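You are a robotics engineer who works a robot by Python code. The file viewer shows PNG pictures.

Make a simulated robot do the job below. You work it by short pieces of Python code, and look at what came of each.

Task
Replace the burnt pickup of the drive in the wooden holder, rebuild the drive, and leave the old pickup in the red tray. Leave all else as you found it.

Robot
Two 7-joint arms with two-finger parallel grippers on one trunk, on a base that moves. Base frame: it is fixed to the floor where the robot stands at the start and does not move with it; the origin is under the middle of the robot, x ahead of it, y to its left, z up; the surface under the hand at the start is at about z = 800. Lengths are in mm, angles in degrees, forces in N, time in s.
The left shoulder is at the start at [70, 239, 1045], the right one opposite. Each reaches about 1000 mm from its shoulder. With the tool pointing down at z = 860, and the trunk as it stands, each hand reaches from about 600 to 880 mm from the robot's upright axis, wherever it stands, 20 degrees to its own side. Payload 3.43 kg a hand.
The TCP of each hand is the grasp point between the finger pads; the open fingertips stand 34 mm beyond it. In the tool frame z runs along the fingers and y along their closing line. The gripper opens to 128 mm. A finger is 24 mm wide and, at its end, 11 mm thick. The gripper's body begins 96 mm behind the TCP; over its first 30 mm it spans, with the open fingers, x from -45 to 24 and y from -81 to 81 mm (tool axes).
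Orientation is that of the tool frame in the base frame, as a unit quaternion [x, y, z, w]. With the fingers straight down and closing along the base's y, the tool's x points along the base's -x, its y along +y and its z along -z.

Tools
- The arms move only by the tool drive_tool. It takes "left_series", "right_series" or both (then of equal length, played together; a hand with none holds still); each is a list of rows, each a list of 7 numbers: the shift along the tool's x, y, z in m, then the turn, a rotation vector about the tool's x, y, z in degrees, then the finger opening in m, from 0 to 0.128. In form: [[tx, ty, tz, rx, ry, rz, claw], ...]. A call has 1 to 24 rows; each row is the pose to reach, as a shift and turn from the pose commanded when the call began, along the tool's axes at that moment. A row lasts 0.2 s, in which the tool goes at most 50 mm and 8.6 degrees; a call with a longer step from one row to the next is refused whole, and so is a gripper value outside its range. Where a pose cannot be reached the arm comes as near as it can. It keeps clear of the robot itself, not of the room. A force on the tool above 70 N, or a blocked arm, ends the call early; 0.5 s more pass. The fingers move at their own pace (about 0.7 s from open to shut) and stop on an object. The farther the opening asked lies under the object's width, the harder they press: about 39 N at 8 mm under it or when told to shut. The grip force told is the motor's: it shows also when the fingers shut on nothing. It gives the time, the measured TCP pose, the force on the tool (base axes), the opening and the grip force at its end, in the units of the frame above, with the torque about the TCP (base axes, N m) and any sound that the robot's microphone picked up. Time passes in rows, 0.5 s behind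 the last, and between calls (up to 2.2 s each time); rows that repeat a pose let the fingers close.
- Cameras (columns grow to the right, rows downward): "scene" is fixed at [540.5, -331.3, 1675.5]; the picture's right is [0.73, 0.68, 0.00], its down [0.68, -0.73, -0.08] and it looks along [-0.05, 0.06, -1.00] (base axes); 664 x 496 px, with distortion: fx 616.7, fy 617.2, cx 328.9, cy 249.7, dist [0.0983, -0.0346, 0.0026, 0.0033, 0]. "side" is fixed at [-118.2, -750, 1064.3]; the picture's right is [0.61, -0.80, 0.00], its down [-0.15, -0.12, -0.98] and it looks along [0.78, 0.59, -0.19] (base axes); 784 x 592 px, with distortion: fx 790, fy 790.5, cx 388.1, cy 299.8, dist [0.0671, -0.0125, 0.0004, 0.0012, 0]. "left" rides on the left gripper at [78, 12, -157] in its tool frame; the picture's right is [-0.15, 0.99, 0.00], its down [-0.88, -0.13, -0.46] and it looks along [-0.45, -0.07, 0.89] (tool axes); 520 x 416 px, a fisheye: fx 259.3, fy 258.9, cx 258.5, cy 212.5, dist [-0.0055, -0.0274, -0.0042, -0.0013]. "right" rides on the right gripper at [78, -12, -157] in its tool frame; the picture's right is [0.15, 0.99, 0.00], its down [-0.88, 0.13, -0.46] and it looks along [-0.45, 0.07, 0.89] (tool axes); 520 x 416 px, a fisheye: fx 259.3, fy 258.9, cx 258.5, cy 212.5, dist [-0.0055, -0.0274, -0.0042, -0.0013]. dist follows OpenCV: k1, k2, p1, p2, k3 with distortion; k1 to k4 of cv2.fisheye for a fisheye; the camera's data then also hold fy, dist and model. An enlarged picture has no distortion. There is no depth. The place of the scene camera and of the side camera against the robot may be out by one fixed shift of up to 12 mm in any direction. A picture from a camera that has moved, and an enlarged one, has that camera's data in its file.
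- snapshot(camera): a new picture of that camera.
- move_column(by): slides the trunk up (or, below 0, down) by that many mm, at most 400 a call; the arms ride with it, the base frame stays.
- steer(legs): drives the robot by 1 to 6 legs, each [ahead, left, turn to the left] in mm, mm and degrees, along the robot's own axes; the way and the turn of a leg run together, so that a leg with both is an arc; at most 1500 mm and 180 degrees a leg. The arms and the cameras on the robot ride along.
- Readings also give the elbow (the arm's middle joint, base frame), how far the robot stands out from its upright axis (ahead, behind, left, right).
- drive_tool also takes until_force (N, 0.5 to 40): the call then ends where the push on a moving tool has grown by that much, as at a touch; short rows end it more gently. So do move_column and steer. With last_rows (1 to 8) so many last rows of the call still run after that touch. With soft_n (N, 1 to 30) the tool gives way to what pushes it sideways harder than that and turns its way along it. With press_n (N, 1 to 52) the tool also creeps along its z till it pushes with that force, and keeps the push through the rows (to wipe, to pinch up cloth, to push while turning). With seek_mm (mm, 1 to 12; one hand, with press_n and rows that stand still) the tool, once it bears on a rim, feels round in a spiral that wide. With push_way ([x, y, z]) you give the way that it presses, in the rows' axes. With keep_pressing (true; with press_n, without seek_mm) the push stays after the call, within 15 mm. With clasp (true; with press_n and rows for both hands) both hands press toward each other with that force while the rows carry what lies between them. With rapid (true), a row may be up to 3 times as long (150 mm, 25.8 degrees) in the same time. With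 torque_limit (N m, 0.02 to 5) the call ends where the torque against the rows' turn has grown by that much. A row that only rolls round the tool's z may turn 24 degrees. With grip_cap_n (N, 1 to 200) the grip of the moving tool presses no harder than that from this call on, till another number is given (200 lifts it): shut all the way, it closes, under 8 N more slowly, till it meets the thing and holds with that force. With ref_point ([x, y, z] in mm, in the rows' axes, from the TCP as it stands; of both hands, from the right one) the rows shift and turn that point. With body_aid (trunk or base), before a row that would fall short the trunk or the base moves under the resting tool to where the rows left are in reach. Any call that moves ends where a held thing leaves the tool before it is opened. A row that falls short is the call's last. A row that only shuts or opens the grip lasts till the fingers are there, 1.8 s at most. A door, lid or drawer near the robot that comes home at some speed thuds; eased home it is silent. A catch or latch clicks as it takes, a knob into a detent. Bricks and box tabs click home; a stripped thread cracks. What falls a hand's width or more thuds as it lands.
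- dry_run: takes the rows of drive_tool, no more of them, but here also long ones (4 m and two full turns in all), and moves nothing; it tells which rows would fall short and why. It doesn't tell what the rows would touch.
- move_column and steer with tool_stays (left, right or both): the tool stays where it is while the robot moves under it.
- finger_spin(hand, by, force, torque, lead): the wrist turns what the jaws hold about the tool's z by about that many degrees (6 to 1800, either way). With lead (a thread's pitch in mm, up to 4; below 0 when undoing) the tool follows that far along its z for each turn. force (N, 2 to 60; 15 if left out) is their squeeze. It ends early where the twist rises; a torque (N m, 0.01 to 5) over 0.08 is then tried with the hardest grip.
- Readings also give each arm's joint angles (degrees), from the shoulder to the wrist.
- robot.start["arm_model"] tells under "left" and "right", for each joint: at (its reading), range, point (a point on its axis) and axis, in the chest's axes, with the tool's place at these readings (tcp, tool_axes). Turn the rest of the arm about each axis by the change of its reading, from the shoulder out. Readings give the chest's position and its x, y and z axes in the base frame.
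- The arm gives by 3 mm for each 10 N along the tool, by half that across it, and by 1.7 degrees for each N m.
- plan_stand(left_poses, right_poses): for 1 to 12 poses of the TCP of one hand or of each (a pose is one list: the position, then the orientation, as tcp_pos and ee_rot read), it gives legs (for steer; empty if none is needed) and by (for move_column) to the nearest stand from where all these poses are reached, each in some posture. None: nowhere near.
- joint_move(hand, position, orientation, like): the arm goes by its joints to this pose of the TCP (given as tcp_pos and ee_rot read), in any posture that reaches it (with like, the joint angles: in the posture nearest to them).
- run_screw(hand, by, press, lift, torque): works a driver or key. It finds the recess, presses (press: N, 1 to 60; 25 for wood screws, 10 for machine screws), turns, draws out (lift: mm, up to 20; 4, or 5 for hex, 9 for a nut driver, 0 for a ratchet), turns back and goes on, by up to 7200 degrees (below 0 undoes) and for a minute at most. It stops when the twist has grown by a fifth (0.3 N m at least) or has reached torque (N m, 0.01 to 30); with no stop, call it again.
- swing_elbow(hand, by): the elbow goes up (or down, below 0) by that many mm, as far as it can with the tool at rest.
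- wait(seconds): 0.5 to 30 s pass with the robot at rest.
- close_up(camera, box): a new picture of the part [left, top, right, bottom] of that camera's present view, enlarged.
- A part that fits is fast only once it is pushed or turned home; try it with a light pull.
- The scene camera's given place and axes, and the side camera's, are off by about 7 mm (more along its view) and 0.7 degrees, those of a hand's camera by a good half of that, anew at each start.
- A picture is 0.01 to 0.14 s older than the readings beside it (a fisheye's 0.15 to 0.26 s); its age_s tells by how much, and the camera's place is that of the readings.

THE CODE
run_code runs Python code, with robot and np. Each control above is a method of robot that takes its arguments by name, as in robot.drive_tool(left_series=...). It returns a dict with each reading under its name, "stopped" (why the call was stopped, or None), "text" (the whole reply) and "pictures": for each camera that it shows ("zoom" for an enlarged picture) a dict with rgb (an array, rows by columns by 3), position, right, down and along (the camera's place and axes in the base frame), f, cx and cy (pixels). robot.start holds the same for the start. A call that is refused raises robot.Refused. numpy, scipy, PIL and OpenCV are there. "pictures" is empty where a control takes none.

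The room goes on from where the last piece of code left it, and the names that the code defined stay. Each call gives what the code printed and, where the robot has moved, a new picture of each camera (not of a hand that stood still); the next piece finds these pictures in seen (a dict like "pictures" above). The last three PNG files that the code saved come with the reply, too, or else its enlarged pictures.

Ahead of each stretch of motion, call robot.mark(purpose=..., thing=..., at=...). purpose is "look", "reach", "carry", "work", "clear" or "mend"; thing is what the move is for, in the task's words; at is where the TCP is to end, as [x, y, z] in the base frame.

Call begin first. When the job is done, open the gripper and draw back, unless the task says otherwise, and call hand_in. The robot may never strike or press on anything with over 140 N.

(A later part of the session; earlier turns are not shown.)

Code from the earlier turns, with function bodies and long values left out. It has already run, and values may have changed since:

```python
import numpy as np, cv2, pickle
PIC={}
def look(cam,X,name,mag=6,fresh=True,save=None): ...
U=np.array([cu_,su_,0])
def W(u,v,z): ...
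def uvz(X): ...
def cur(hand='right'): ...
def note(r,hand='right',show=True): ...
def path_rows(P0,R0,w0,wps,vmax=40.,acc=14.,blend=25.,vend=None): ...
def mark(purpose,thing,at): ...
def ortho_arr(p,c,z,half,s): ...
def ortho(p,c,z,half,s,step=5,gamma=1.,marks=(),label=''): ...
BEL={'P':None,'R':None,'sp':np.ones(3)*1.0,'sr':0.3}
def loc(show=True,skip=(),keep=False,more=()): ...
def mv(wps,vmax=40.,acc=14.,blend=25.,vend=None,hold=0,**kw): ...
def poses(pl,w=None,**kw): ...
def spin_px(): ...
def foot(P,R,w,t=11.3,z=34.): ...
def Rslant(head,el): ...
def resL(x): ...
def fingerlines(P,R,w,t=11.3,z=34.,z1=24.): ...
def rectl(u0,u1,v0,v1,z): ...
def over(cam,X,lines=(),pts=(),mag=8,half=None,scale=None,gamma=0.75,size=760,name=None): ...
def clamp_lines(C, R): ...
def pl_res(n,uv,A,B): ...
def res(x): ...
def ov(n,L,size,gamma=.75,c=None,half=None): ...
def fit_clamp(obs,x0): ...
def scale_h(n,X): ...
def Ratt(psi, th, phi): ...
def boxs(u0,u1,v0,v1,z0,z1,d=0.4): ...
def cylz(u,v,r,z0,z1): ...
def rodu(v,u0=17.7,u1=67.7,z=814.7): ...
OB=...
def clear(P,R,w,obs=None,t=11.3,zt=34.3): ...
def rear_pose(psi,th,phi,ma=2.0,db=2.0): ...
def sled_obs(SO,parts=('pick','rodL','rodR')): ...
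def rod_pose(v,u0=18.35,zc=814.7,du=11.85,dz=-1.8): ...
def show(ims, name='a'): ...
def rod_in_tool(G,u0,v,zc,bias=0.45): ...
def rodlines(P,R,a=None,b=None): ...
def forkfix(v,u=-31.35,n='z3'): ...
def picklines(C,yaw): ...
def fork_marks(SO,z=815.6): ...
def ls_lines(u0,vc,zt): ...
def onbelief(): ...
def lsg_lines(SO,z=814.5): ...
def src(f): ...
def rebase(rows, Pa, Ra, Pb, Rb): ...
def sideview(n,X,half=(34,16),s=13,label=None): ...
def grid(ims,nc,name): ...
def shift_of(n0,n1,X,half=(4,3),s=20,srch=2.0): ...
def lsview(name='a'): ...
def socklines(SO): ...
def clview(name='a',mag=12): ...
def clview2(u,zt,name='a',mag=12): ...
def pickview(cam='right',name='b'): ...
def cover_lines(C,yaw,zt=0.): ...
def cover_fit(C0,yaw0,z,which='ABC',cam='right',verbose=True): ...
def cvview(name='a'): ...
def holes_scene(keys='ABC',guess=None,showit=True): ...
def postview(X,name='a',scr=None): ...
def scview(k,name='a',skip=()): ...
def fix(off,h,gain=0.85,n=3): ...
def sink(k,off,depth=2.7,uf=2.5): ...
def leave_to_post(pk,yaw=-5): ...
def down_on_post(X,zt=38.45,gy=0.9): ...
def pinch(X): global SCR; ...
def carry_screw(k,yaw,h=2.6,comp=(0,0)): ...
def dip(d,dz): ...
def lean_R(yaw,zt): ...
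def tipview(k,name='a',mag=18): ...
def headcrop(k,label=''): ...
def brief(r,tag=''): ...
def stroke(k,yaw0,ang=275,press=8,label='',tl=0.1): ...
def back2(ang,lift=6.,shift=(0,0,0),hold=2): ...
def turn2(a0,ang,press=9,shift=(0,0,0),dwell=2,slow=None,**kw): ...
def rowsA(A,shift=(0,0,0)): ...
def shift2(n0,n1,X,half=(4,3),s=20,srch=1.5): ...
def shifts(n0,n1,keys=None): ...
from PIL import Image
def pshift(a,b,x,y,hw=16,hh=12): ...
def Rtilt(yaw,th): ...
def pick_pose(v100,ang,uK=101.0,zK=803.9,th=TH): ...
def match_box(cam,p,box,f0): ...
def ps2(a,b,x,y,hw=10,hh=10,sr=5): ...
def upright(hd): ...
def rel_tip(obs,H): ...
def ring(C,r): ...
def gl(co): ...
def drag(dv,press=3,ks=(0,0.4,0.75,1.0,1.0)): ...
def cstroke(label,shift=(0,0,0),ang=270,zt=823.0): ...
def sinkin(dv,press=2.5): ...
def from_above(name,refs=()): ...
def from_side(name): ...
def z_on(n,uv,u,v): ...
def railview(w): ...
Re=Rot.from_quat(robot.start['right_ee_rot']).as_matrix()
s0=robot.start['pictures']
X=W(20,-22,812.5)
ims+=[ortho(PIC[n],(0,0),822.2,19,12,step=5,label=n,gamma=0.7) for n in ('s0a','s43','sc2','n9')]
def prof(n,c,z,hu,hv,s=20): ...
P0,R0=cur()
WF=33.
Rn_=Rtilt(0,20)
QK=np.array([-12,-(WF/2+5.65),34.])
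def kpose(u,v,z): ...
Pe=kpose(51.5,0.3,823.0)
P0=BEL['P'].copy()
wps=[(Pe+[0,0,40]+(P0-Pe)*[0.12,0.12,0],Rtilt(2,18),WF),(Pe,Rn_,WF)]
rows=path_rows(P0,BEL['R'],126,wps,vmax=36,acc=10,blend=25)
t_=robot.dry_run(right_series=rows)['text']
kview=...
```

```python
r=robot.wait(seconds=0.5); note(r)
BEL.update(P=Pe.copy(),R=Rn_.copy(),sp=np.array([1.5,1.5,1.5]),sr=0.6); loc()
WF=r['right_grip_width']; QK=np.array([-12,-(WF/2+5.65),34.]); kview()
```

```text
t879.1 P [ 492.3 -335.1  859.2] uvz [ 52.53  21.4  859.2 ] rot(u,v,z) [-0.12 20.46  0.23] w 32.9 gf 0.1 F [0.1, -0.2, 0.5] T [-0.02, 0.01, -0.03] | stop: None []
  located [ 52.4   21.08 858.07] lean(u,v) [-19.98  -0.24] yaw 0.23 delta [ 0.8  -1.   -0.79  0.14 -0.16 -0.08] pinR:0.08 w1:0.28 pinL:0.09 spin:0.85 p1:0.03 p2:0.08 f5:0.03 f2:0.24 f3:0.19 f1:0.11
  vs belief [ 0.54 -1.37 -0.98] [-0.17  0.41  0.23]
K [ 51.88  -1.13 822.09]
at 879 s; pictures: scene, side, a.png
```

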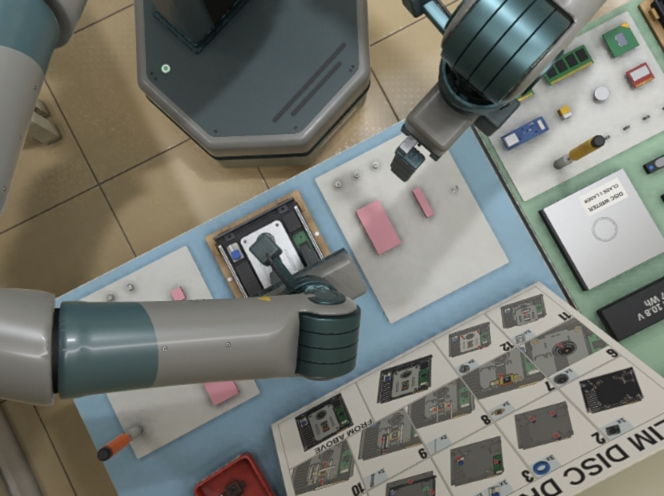

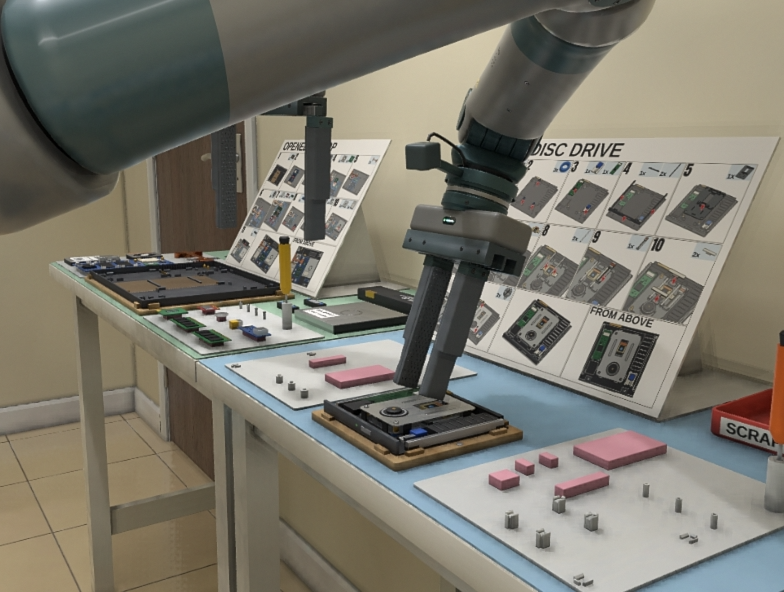

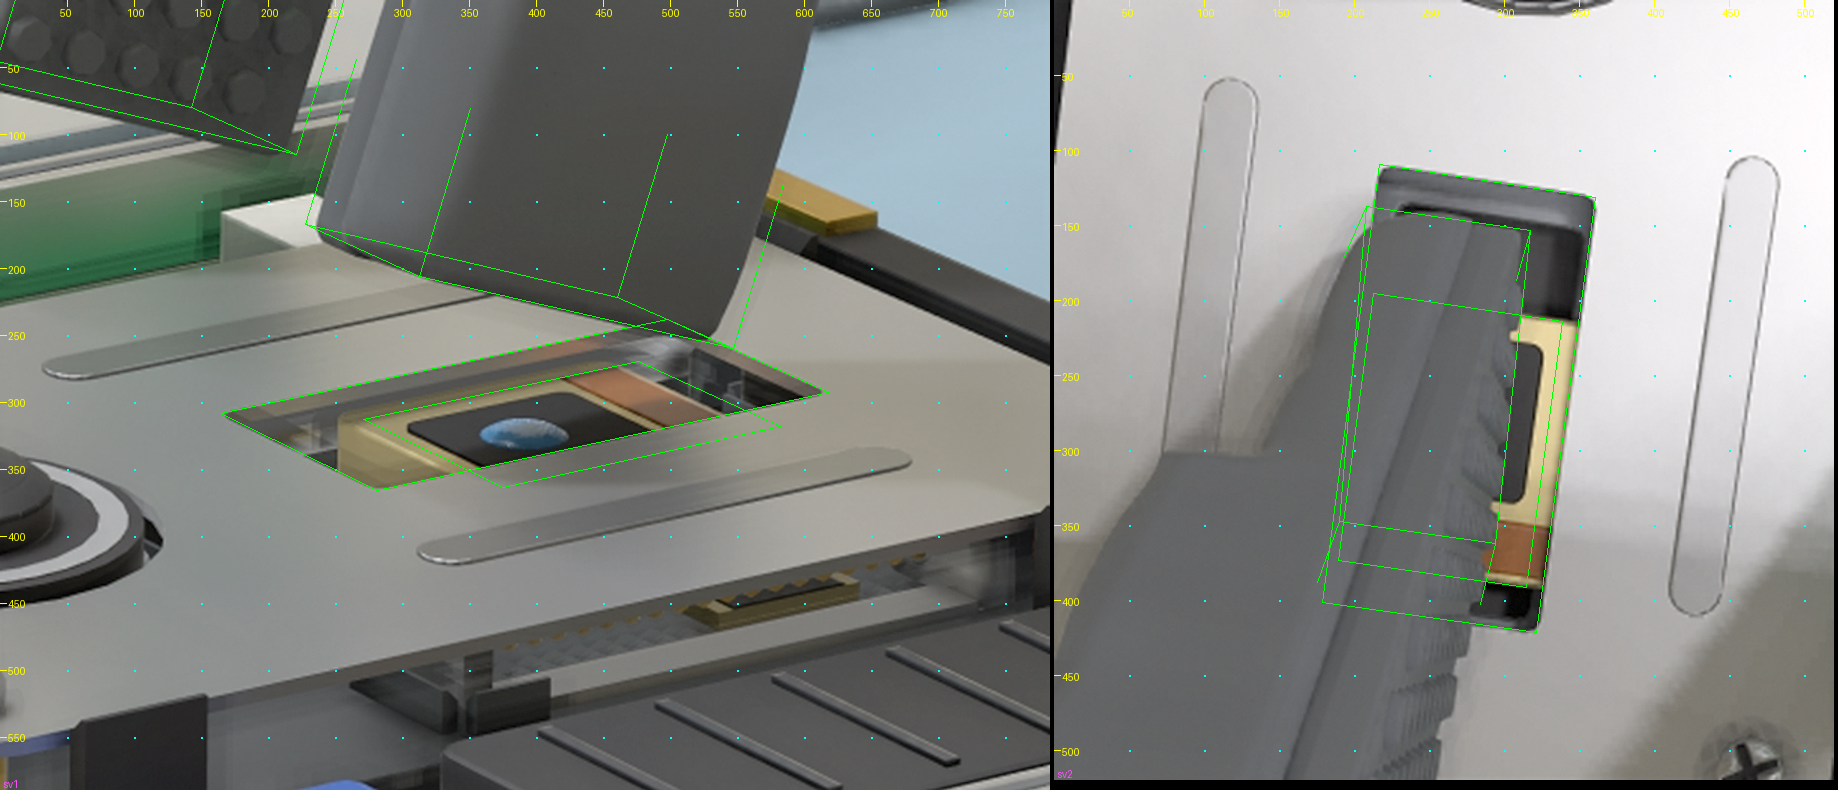

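```python
PIC['kref']=PIC['sv1']
def slide():
    look('side',W(42,0,819),'sv1',12); a=PIC['kref']['rgb']; b=PIC['sv1']['rgb']
    sc=PIC['kref']['f']/np.linalg.norm(W(42,0,815)-np.array(PIC['kref']['position'])); out={}
    for k,(x,y,hw,hh) in {'rack front':(532,462,22,12),'rack rear':(628,443,20,10),'pick corner':(262,322,16,14),'clip':(345,525,30,20),'spindle':(90,400,28,28),'cover':(330,412,22,12)}.items():
        dx,dy,c=ps2(a,b,x,y,hw,hh,sr=28); out[k]=dx*4.3/sc/0.82; print('%-12s du %.2f  dy %.2f px (%.2f)'%(k,out[k],dy*4.3,c))
    return out
Rt=BEL['R'].copy(); K0=BEL['P']+Rt@QK
kp=lambda u,v,z: W(u,v,z)-Rt@QK
pl=[(kp(51.6,0.2,821.5),Rt)]+[(kp(51.6,0.2,z),Rt) for z in (820,818.6,817.6,816.8,816.1,815.4,814.8)]
mark('mend','new pickup',kp(51.6,0.2,816.2))
r=poses(pl,w=33,until_force=1.5)
loc(); kview(); slide();
```

```text
t881.5 P [ 493.7 -333.3  853.7] uvz [ 53.23  23.57 853.7 ] rot(u,v,z) [-0.14 20.57  0.11] w 32.9 gf 0.7 F [-0.1, 0.2, 0.4] T [-0.03, 0.0, 0.03] | stop: stopped in row 8 (right hand): the force on the tool changed by as much as was asked; the commanded pose now lies on the row's line, as far along as the tool got ["right joints allow a turn about the tool's z of: [310.0, -50.0]", "stopped in row 8 (right hand): the force on the tool changed by as much as was asked; the commanded pose now lies on the row's line, as far along as the tool got"]
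  located [ 52.91  23.12 853.07] lean(u,v) [-20.    -0.24] yaw 0.23 delta [ 0.57 -0.19 -0.88 -0.   -0.1   0.02] pinR:0.09 w1:0.24 pinL:0.12 spin:0.68 p1:0.08 f5:0.05 f2:0.15 f3:0.23 f1:0.09
  vs belief [ 0.8   0.71 -0.63] [0.   0.02 0.  ]
K [ 52.38   0.91 817.09]
rack front   du 0.33  dy 5.81 px (0.89)
rack rear    du 0.30  dy 6.81 px (0.89)
pick corner  du 0.42  dy -1.69 px (0.91)
clip         du 0.15  dy 4.19 px (0.61)
spindle      du 0.26  dy -1.25 px (0.79)
cover        du -0.01  dy 0.19 px (0.98)
at 882 s; pictures: scene, right, side, a.png
```

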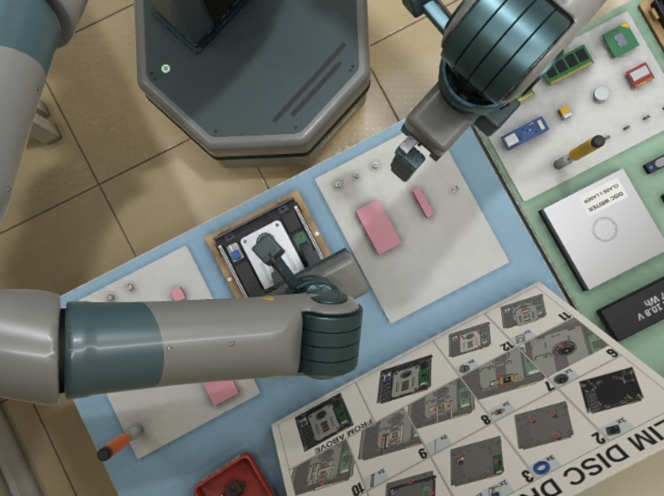

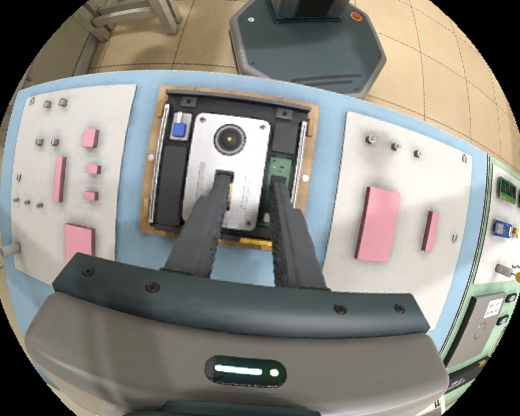

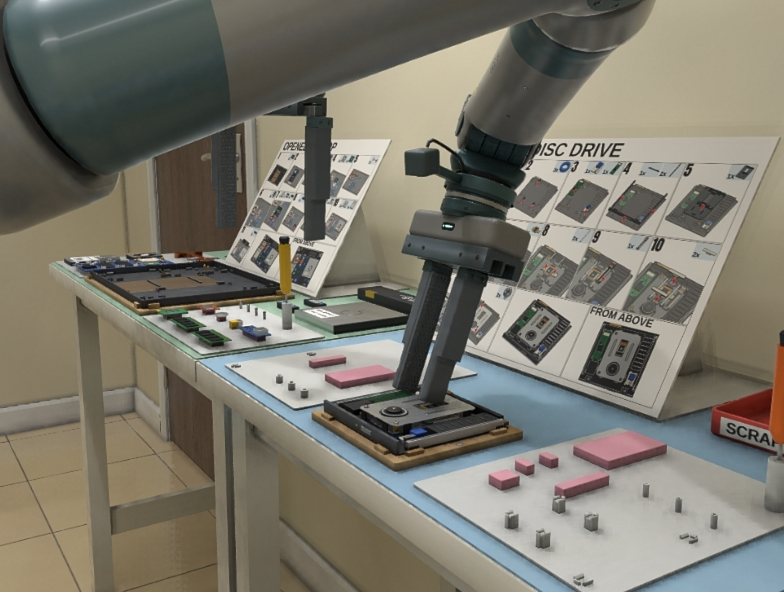

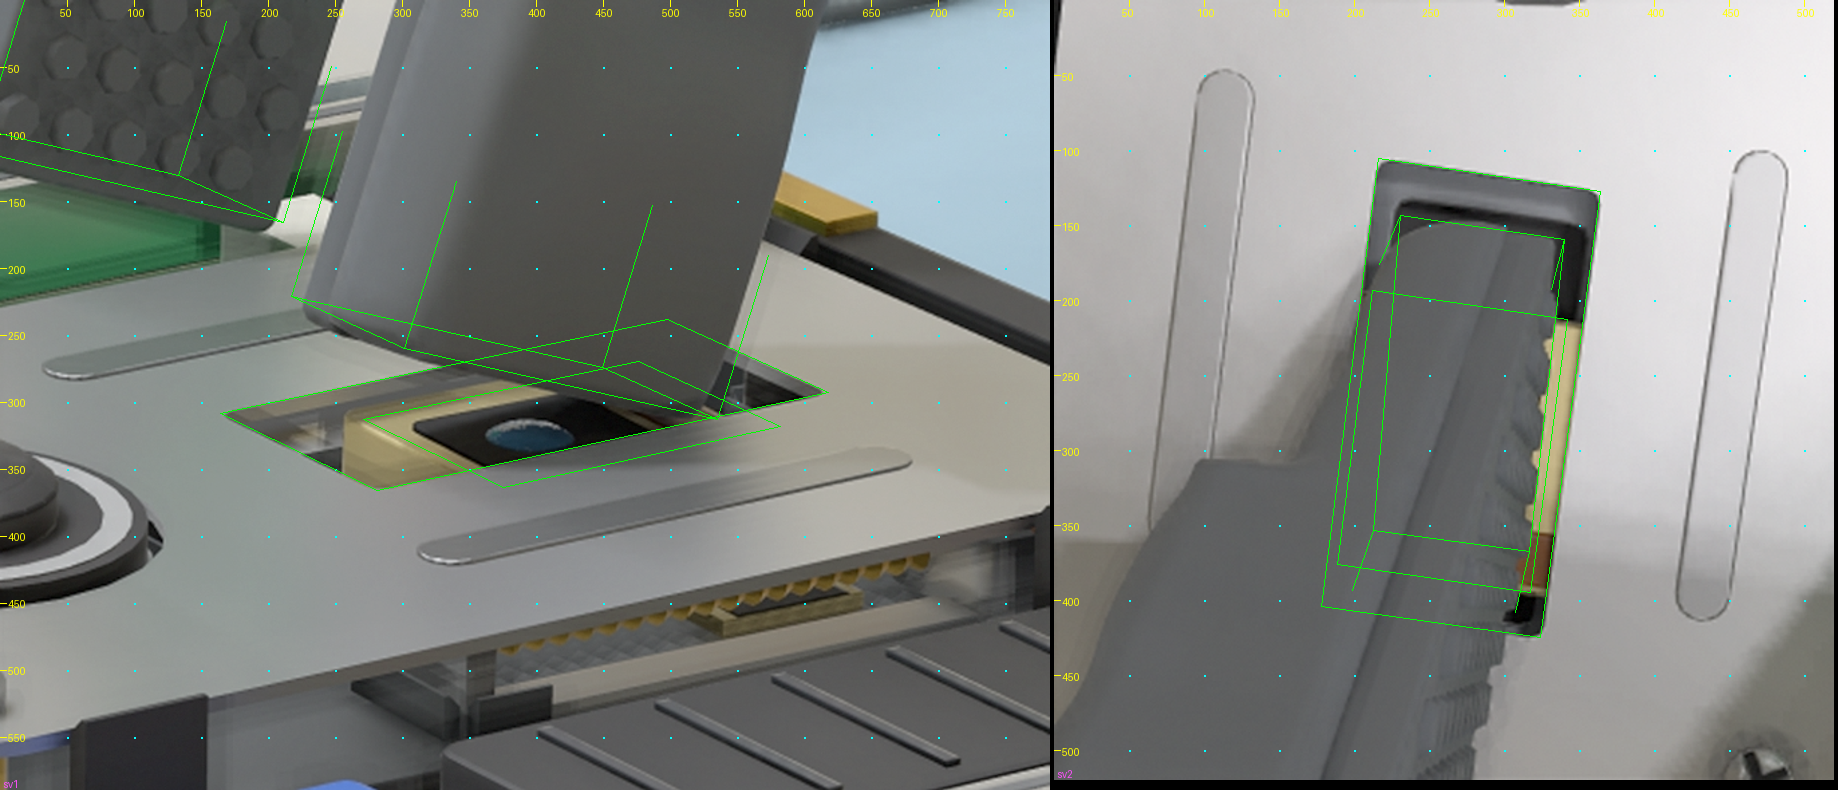

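```python
def fdrag(du,press=1.5):
    Rc=cur()[1]; s_=Rc.T@(U*du)/1000; pw=[float(x) for x in Rc.T@np.array([0,0,-1.])]
    rows=[[float(s_[0]*k),float(s_[1]*k),float(s_[2]*k),0,0,0,0.033] for k in (0,0.25,0.5,0.75,1,1)]
    r=robot.drive_tool(right_series=rows,press_n=press,push_way=pw); note(r,show=False); brief(r); return r
mark('mend','new pickup',cur()[0]-U*1.8)
r=fdrag(-1.8)
slide(); show([ov('kref',[],930),ov('sv1',[],930)],'a')
```

```text
t883.0 z 854.1 yaw 0 F [0.5, 1.1, 1.6] T [-0.04, -0.01, -0.03] w 32.9 stop: None ["right joints allow a turn about the tool's z of: [310.0, -50.0]"]
rack front   du -0.63  dy 7.88 px (0.85)
rack rear    du -0.66  dy 8.81 px (0.86)
pick corner  du -0.63  dy 0.44 px (0.86)
clip         du 0.06  dy 4.19 px (0.61)
spindle      du 0.18  dy -1.12 px (0.82)
cover        du -0.02  dy 0.31 px (0.97)
at 883 s; pictures: scene, side, a.png
```

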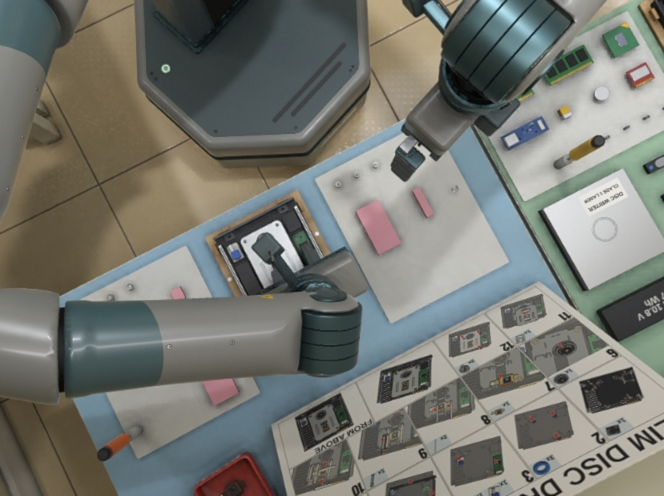

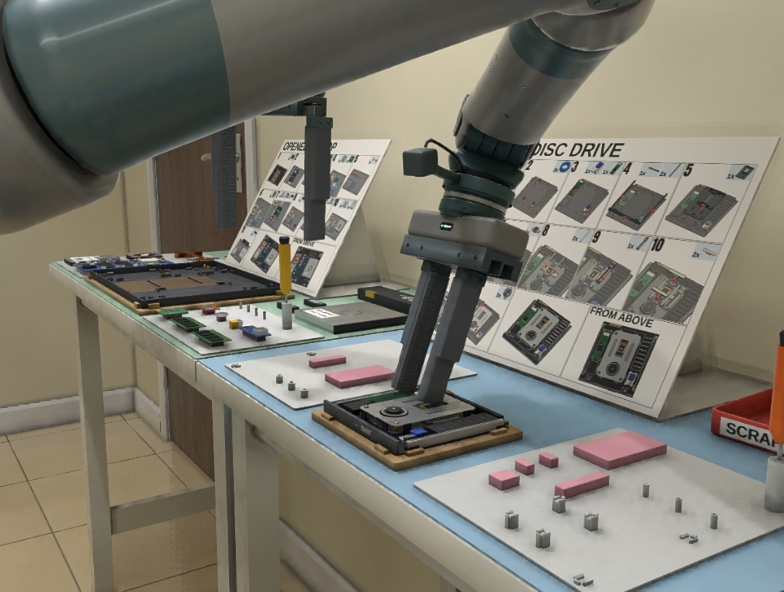

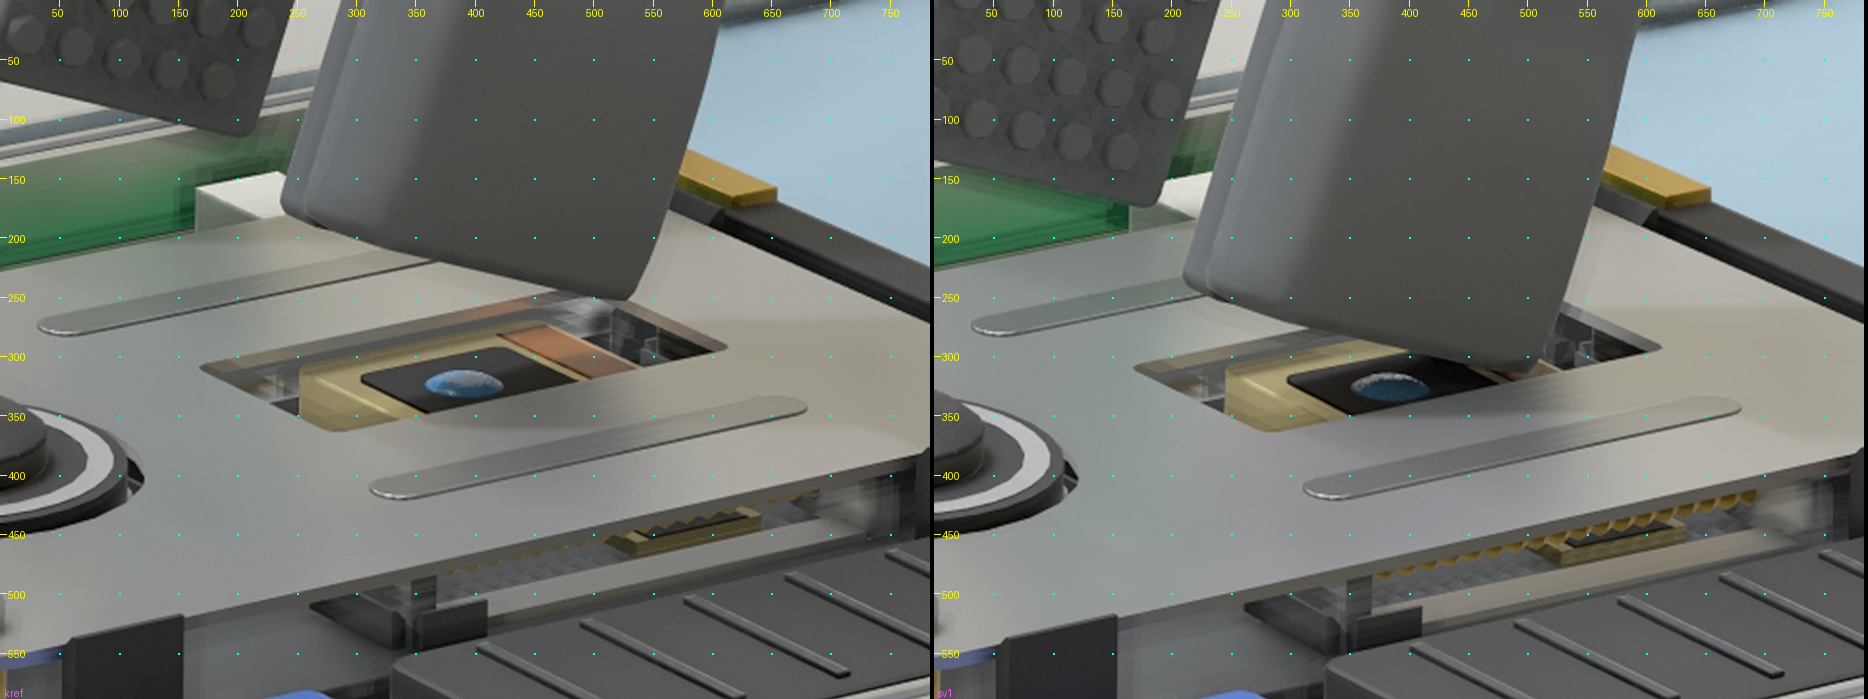

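```python
r=fdrag(-0.95)
slide(); show([ov('kref',[],930),ov('sv1',[],930)],'a')
```

```text
t884.5 z 852.9 yaw 0 F [-0.4, 0.5, 1.4] T [-0.02, 0.01, 0.0] w 32.9 stop: None ["right joints allow a turn about the tool's z of: [310.0, -50.0]"]
rack front   du -2.49  dy 12.38 px (0.85)
rack rear    du -2.50  dy 13.38 px (0.88)
pick corner  du -2.45  dy 4.31 px (0.72)
clip         du 0.00  dy 4.75 px (0.61)
spindle      du 0.12  dy -1.00 px (0.81)
cover        du -0.07  dy 0.56 px (0.95)
at 885 s; pictures: scene, side, a.png
```

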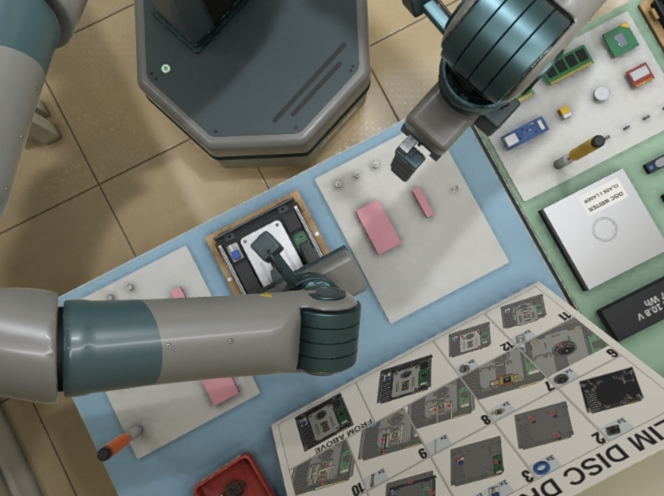

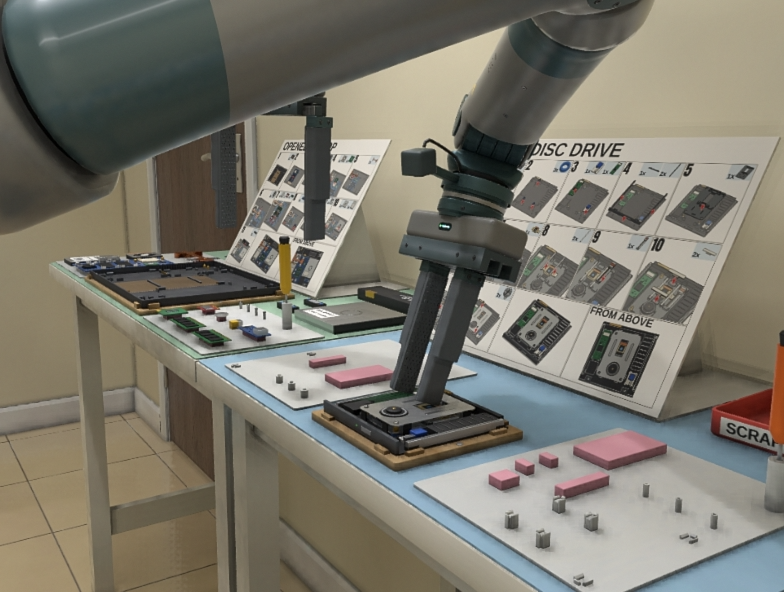

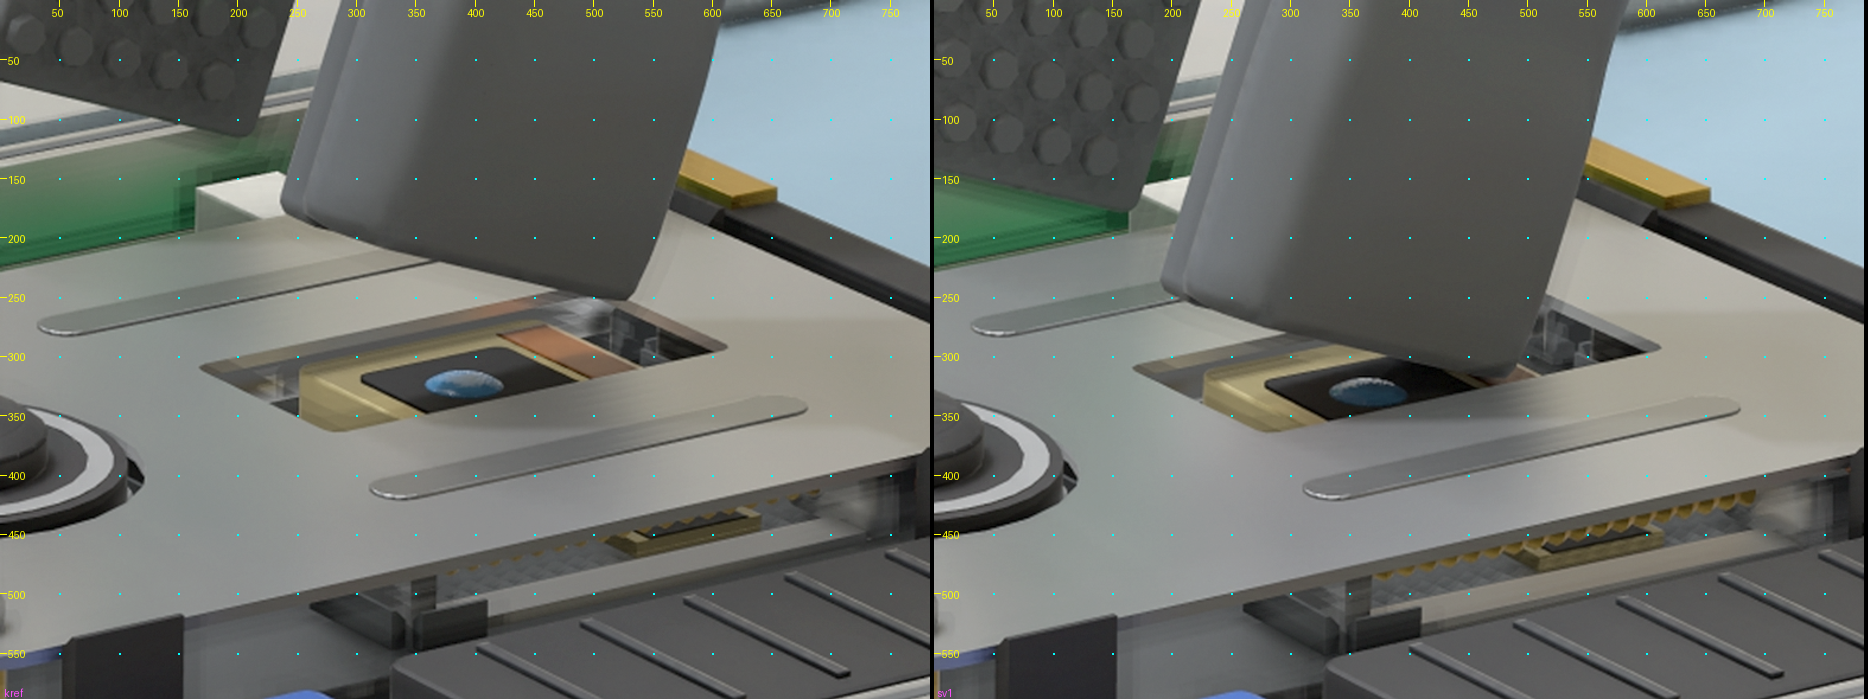

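```python
r=fdrag(0.9)
slide(); show([ov('kref',[],930),ov('sv1',[],930)],'a')
```

```text
t886.0 z 852.8 yaw 0 F [-0.4, -0.4, 1.3] T [0.0, 0.03, -0.01] w 32.9 stop: None ["right joints allow a turn about the tool's z of: [310.0, -50.0]"]
rack front   du -1.78  dy 11.50 px (0.91)
rack rear    du -1.79  dy 12.63 px (0.89)
pick corner  du -1.71  dy 2.81 px (0.87)
clip         du 0.13  dy 5.38 px (0.58)
spindle      du 0.26  dy -1.25 px (0.76)
cover        du -0.04  dy 0.44 px (0.96)
at 886 s; pictures: scene, side, a.png
```

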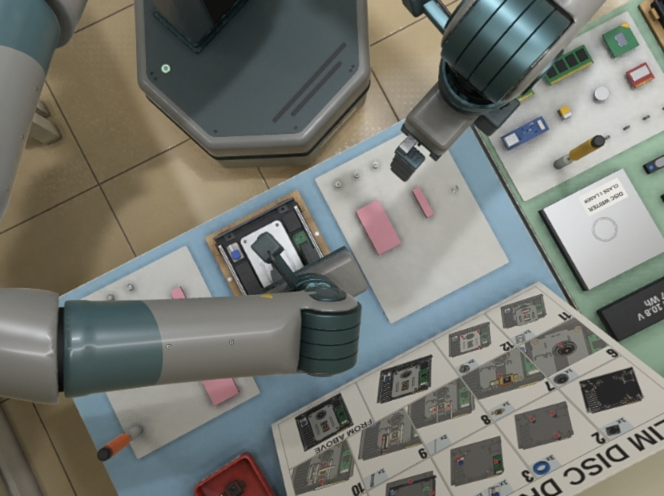

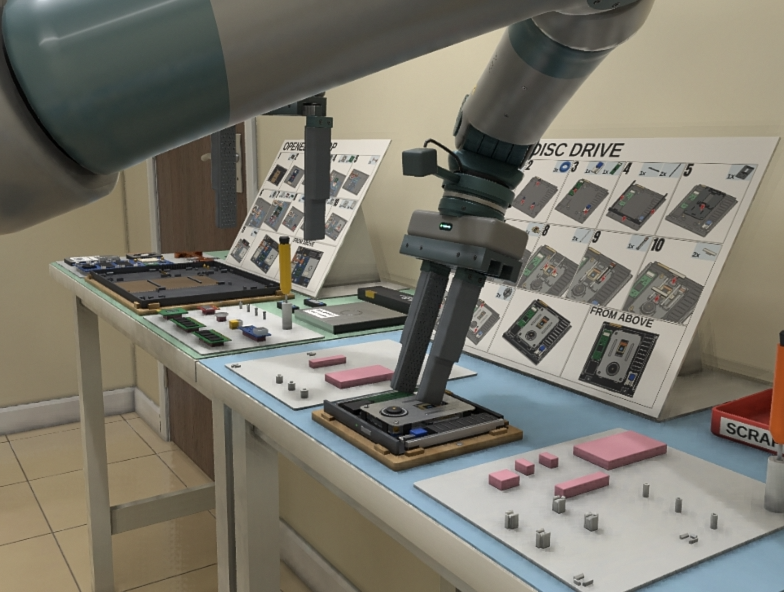

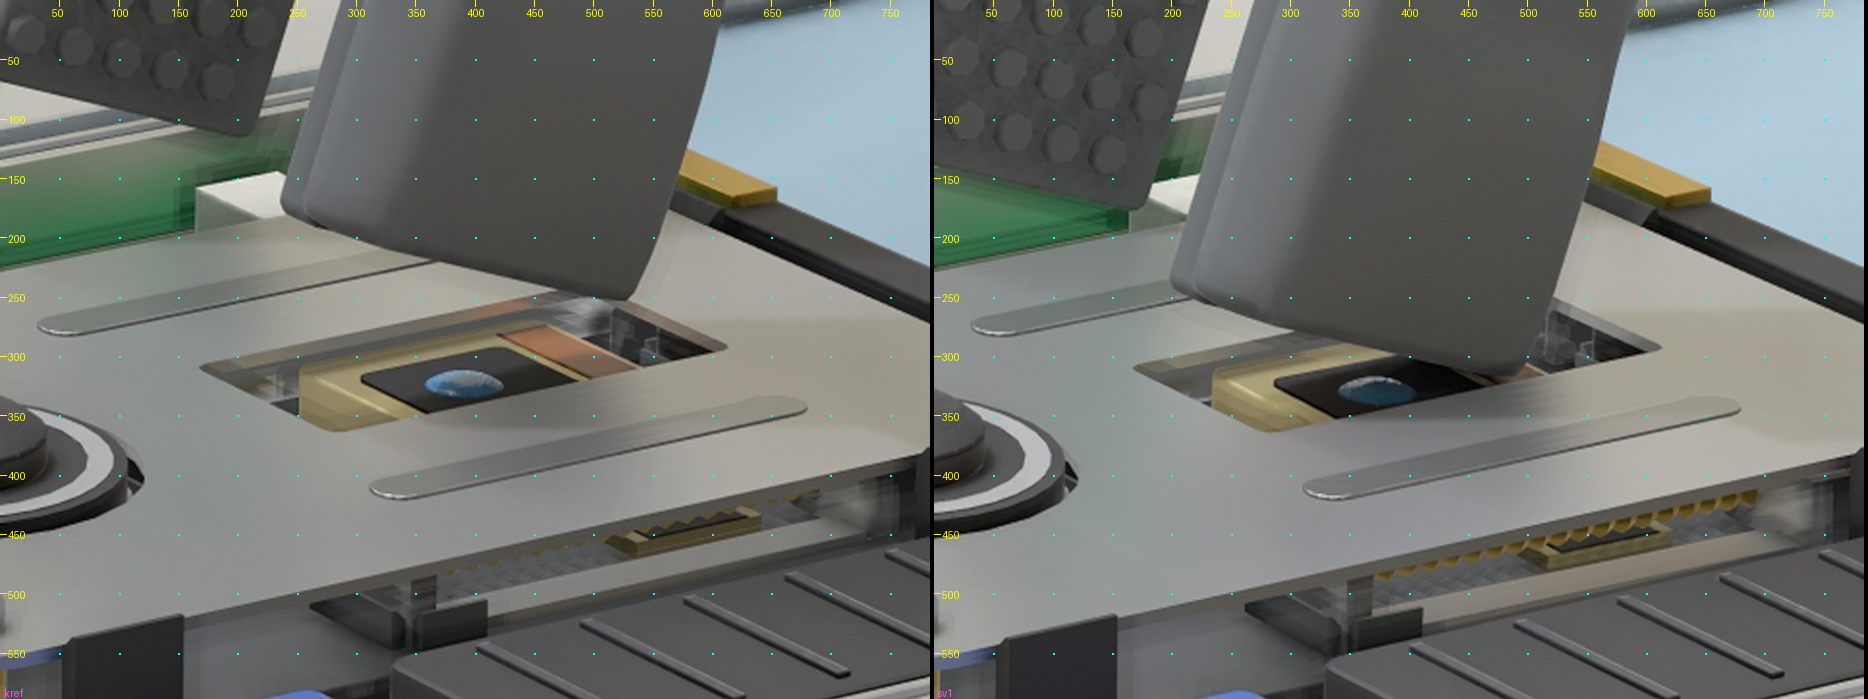

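```python
Rc=cur()[1]; up_=Rc.T@np.array([0,0,1.])/1000
mark('clear','new pickup',cur()[0]+[0,0,22])
r=robot.drive_tool(right_series=[[float(up_[0]*z),float(up_[1]*z),float(up_[2]*z),0,0,0,0.033] for z in (2.5,7,14,20,22,22)]); note(r,show=False); brief(r)
slide(); show([ov('kref',[],930),ov('sv1',[],930)],'a')
```

```text
t887.4 z 874.0 yaw 0 F [0.3, -1.1, 0.1] T [0.02, -0.05, 0.0] w 32.9 stop: None ["right joints allow a turn about the tool's z of: [310.0, -50.0]"]
rack front   du -1.63  dy 3.69 px (0.97)
rack rear    du -1.61  dy 3.75 px (0.98)
pick corner  du -1.57  dy 3.31 px (0.89)
clip         du -0.02  dy 0.06 px (0.99)
spindle      du -0.03  dy 0.06 px (0.99)
cover        du -0.02  dy -0.12 px (0.97)
at 887 s; pictures: scene, right, side, a.png
```

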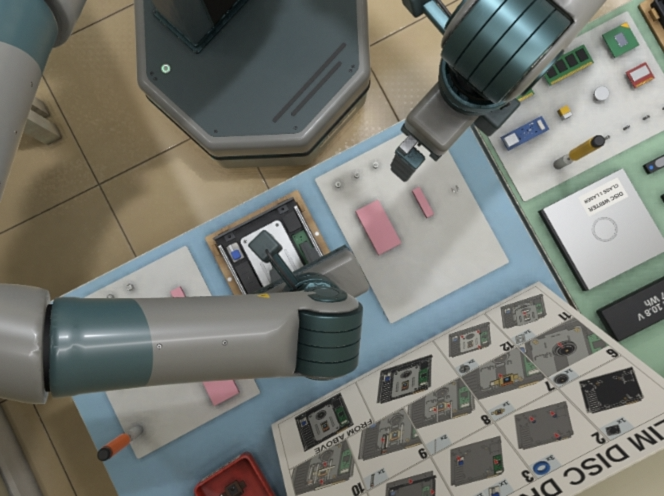

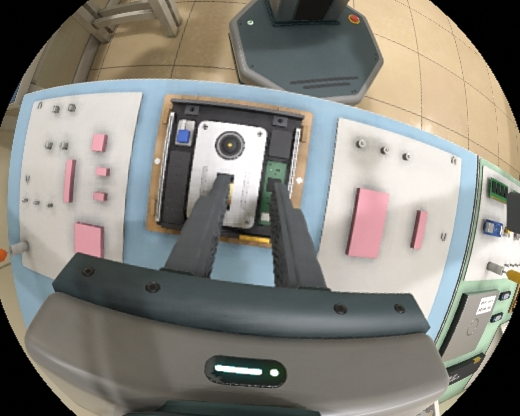

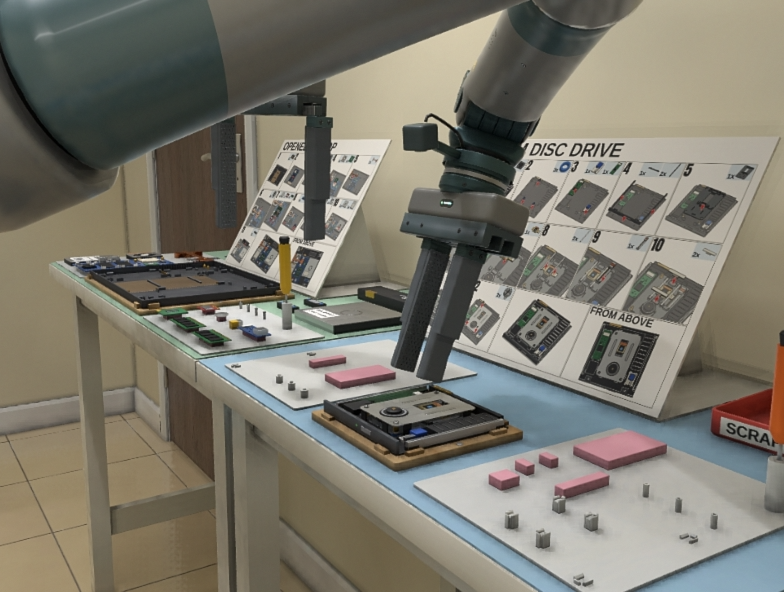

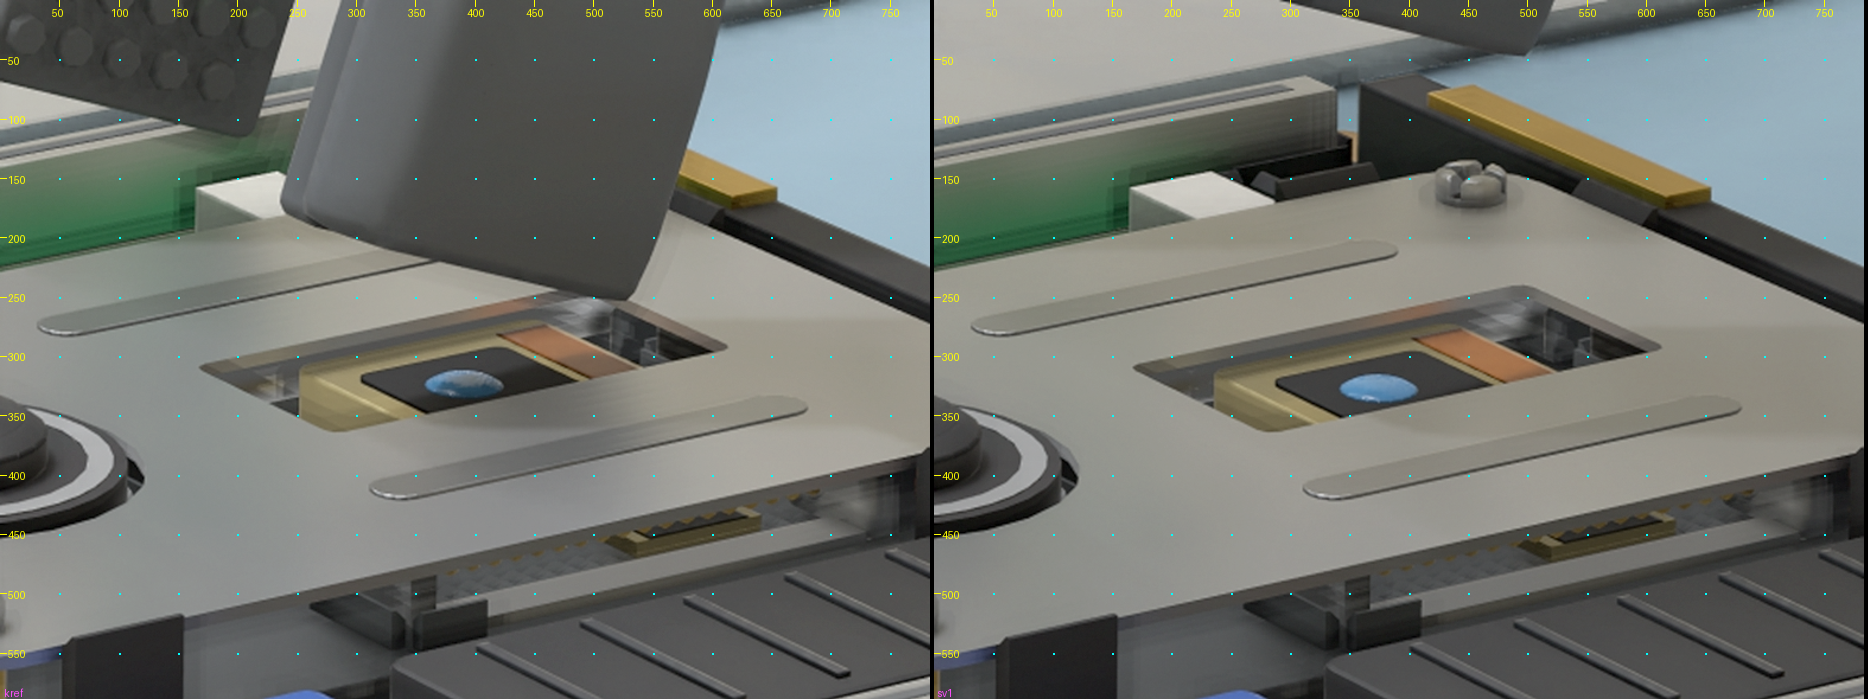

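```python
P0,R0=cur(); Pe=np.array([308.4,-470.9,950.])
mark('clear','drive',Pe)
rows=path_rows(P0,R0,33,[(P0+(Pe-P0)*[0.2,0.2,0]+[0,0,55],Rtilt(5,13),60),(Pe,Re,128)],vmax=36,acc=10,blend=30)
r=robot.drive_tool(right_series=rows+[rows[-1]]); note(r); print([l for l in r['text'].split('\n') if 'heard' in l or 'grip_width' in l])
from_above('n10',('n9',))
im=np.hstack([PIC['s0a']['rgb'],PIC['n10']['rgb']]); Image.fromarray(im).resize((int(im.shape[1]*1.45),int(im.shape[0]*1.45)),Image.LANCZOS).save('a.png')
ims=[ortho(PIC[n],(22,0),816.8,38,12,step=5,label=n,gamma=0.7) for n in ('s0a','n10')]; show(ims,'b')
now=robot.snapshot(camera='scene')['pictures']['scene']['rgb']
Image.fromarray(np.hstack([s0['scene']['rgb'],now])).resize((1859,694),Image.LANCZOS).save('c.png')
```

```text
t890.2 P [ 305.7 -470.   950.5] uvz [ -76.24 -169.48  950.5 ] rot(u,v,z) [-0.05 -0.36 20.13] w 126.8 gf 0.1 F [-0.8, 0.3, 0.2] T [0.0, 0.02, -0.02] | stop: None ["right joints allow a turn about the tool's z of: [300.0, -40.0]"]
['left_grip_width: 127.5', 'right_grip_width: 126.8']
H pinL       -0.40 -0.39 (0.99)   -0.38 -0.39 (0.99)
H pinR       -0.40 -0.39 (0.99)   -0.37 -0.39 (0.99)
B knob       -0.01  0.01 (0.99)    0.01  0.01 (0.99)
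B block       0.00 -0.01 (0.99)    0.00  0.01 (0.99)
B block2     -0.01 -0.03 (0.99)   -0.01 -0.04 (0.99)
B gold1       0.01  0.01 (1.00)   -0.00  0.00 (1.00)
B gold2       0.00  0.02 (0.99)    0.00  0.02 (0.99)
B rib        -0.02  0.02 (0.98)   -0.02  0.02 (0.98)
B rib2       -0.00 -0.04 (0.96)    0.00 -0.03 (0.95)
B ribc        0.03  0.01 (0.97)    0.02  0.01 (0.97)
railL end    -0.02 -0.05 (0.99)    0.02 -0.05 (0.99)
railL mid     1.37 -0.00 (1.00)    1.42 -0.01 (1.00)
railL top    -1.75  0.07 (1.00)   -1.73  0.06 (1.00)
railR         0.88  0.01 (1.00)    0.87  0.00 (1.00)
railR2        0.88  0.01 (1.00)    0.89 -0.00 (1.00)
railR end     0.22  0.01 (0.97)    0.22  0.00 (0.97)
pcb1          0.03  0.01 (0.99)    0.03  0.00 (0.99)
pcb2          0.02  0.02 (1.00)    0.02  0.01 (0.99)
pcb3         -0.01 -0.00 (0.99)   -0.01 -0.01 (1.00)
pcb con       0.01  0.01 (0.99)    0.01 -0.00 (0.99)
sol           0.01  0.01 (0.99)    0.01  0.01 (0.99)
sol2         -0.01 -0.02 (0.99)    0.00 -0.03 (0.99)
sol plunger  -0.00 -0.01 (1.00)   -0.01 -0.01 (1.00)
spindle       0.08  0.21 (1.00)    0.08  0.22 (1.00)
cover1        0.09  0.04 (0.99)    0.08  0.04 (0.98)
cover2        0.15  0.09 (0.99)    0.16  0.08 (0.98)
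scrA          0.01  0.01 (0.97)    0.01  0.01 (0.97)
scrB         -0.02  0.02 (0.83)   -0.03  0.01 (0.83)
at 890 s; pictures: scene, right, side, a.png, b.png, c.png
```

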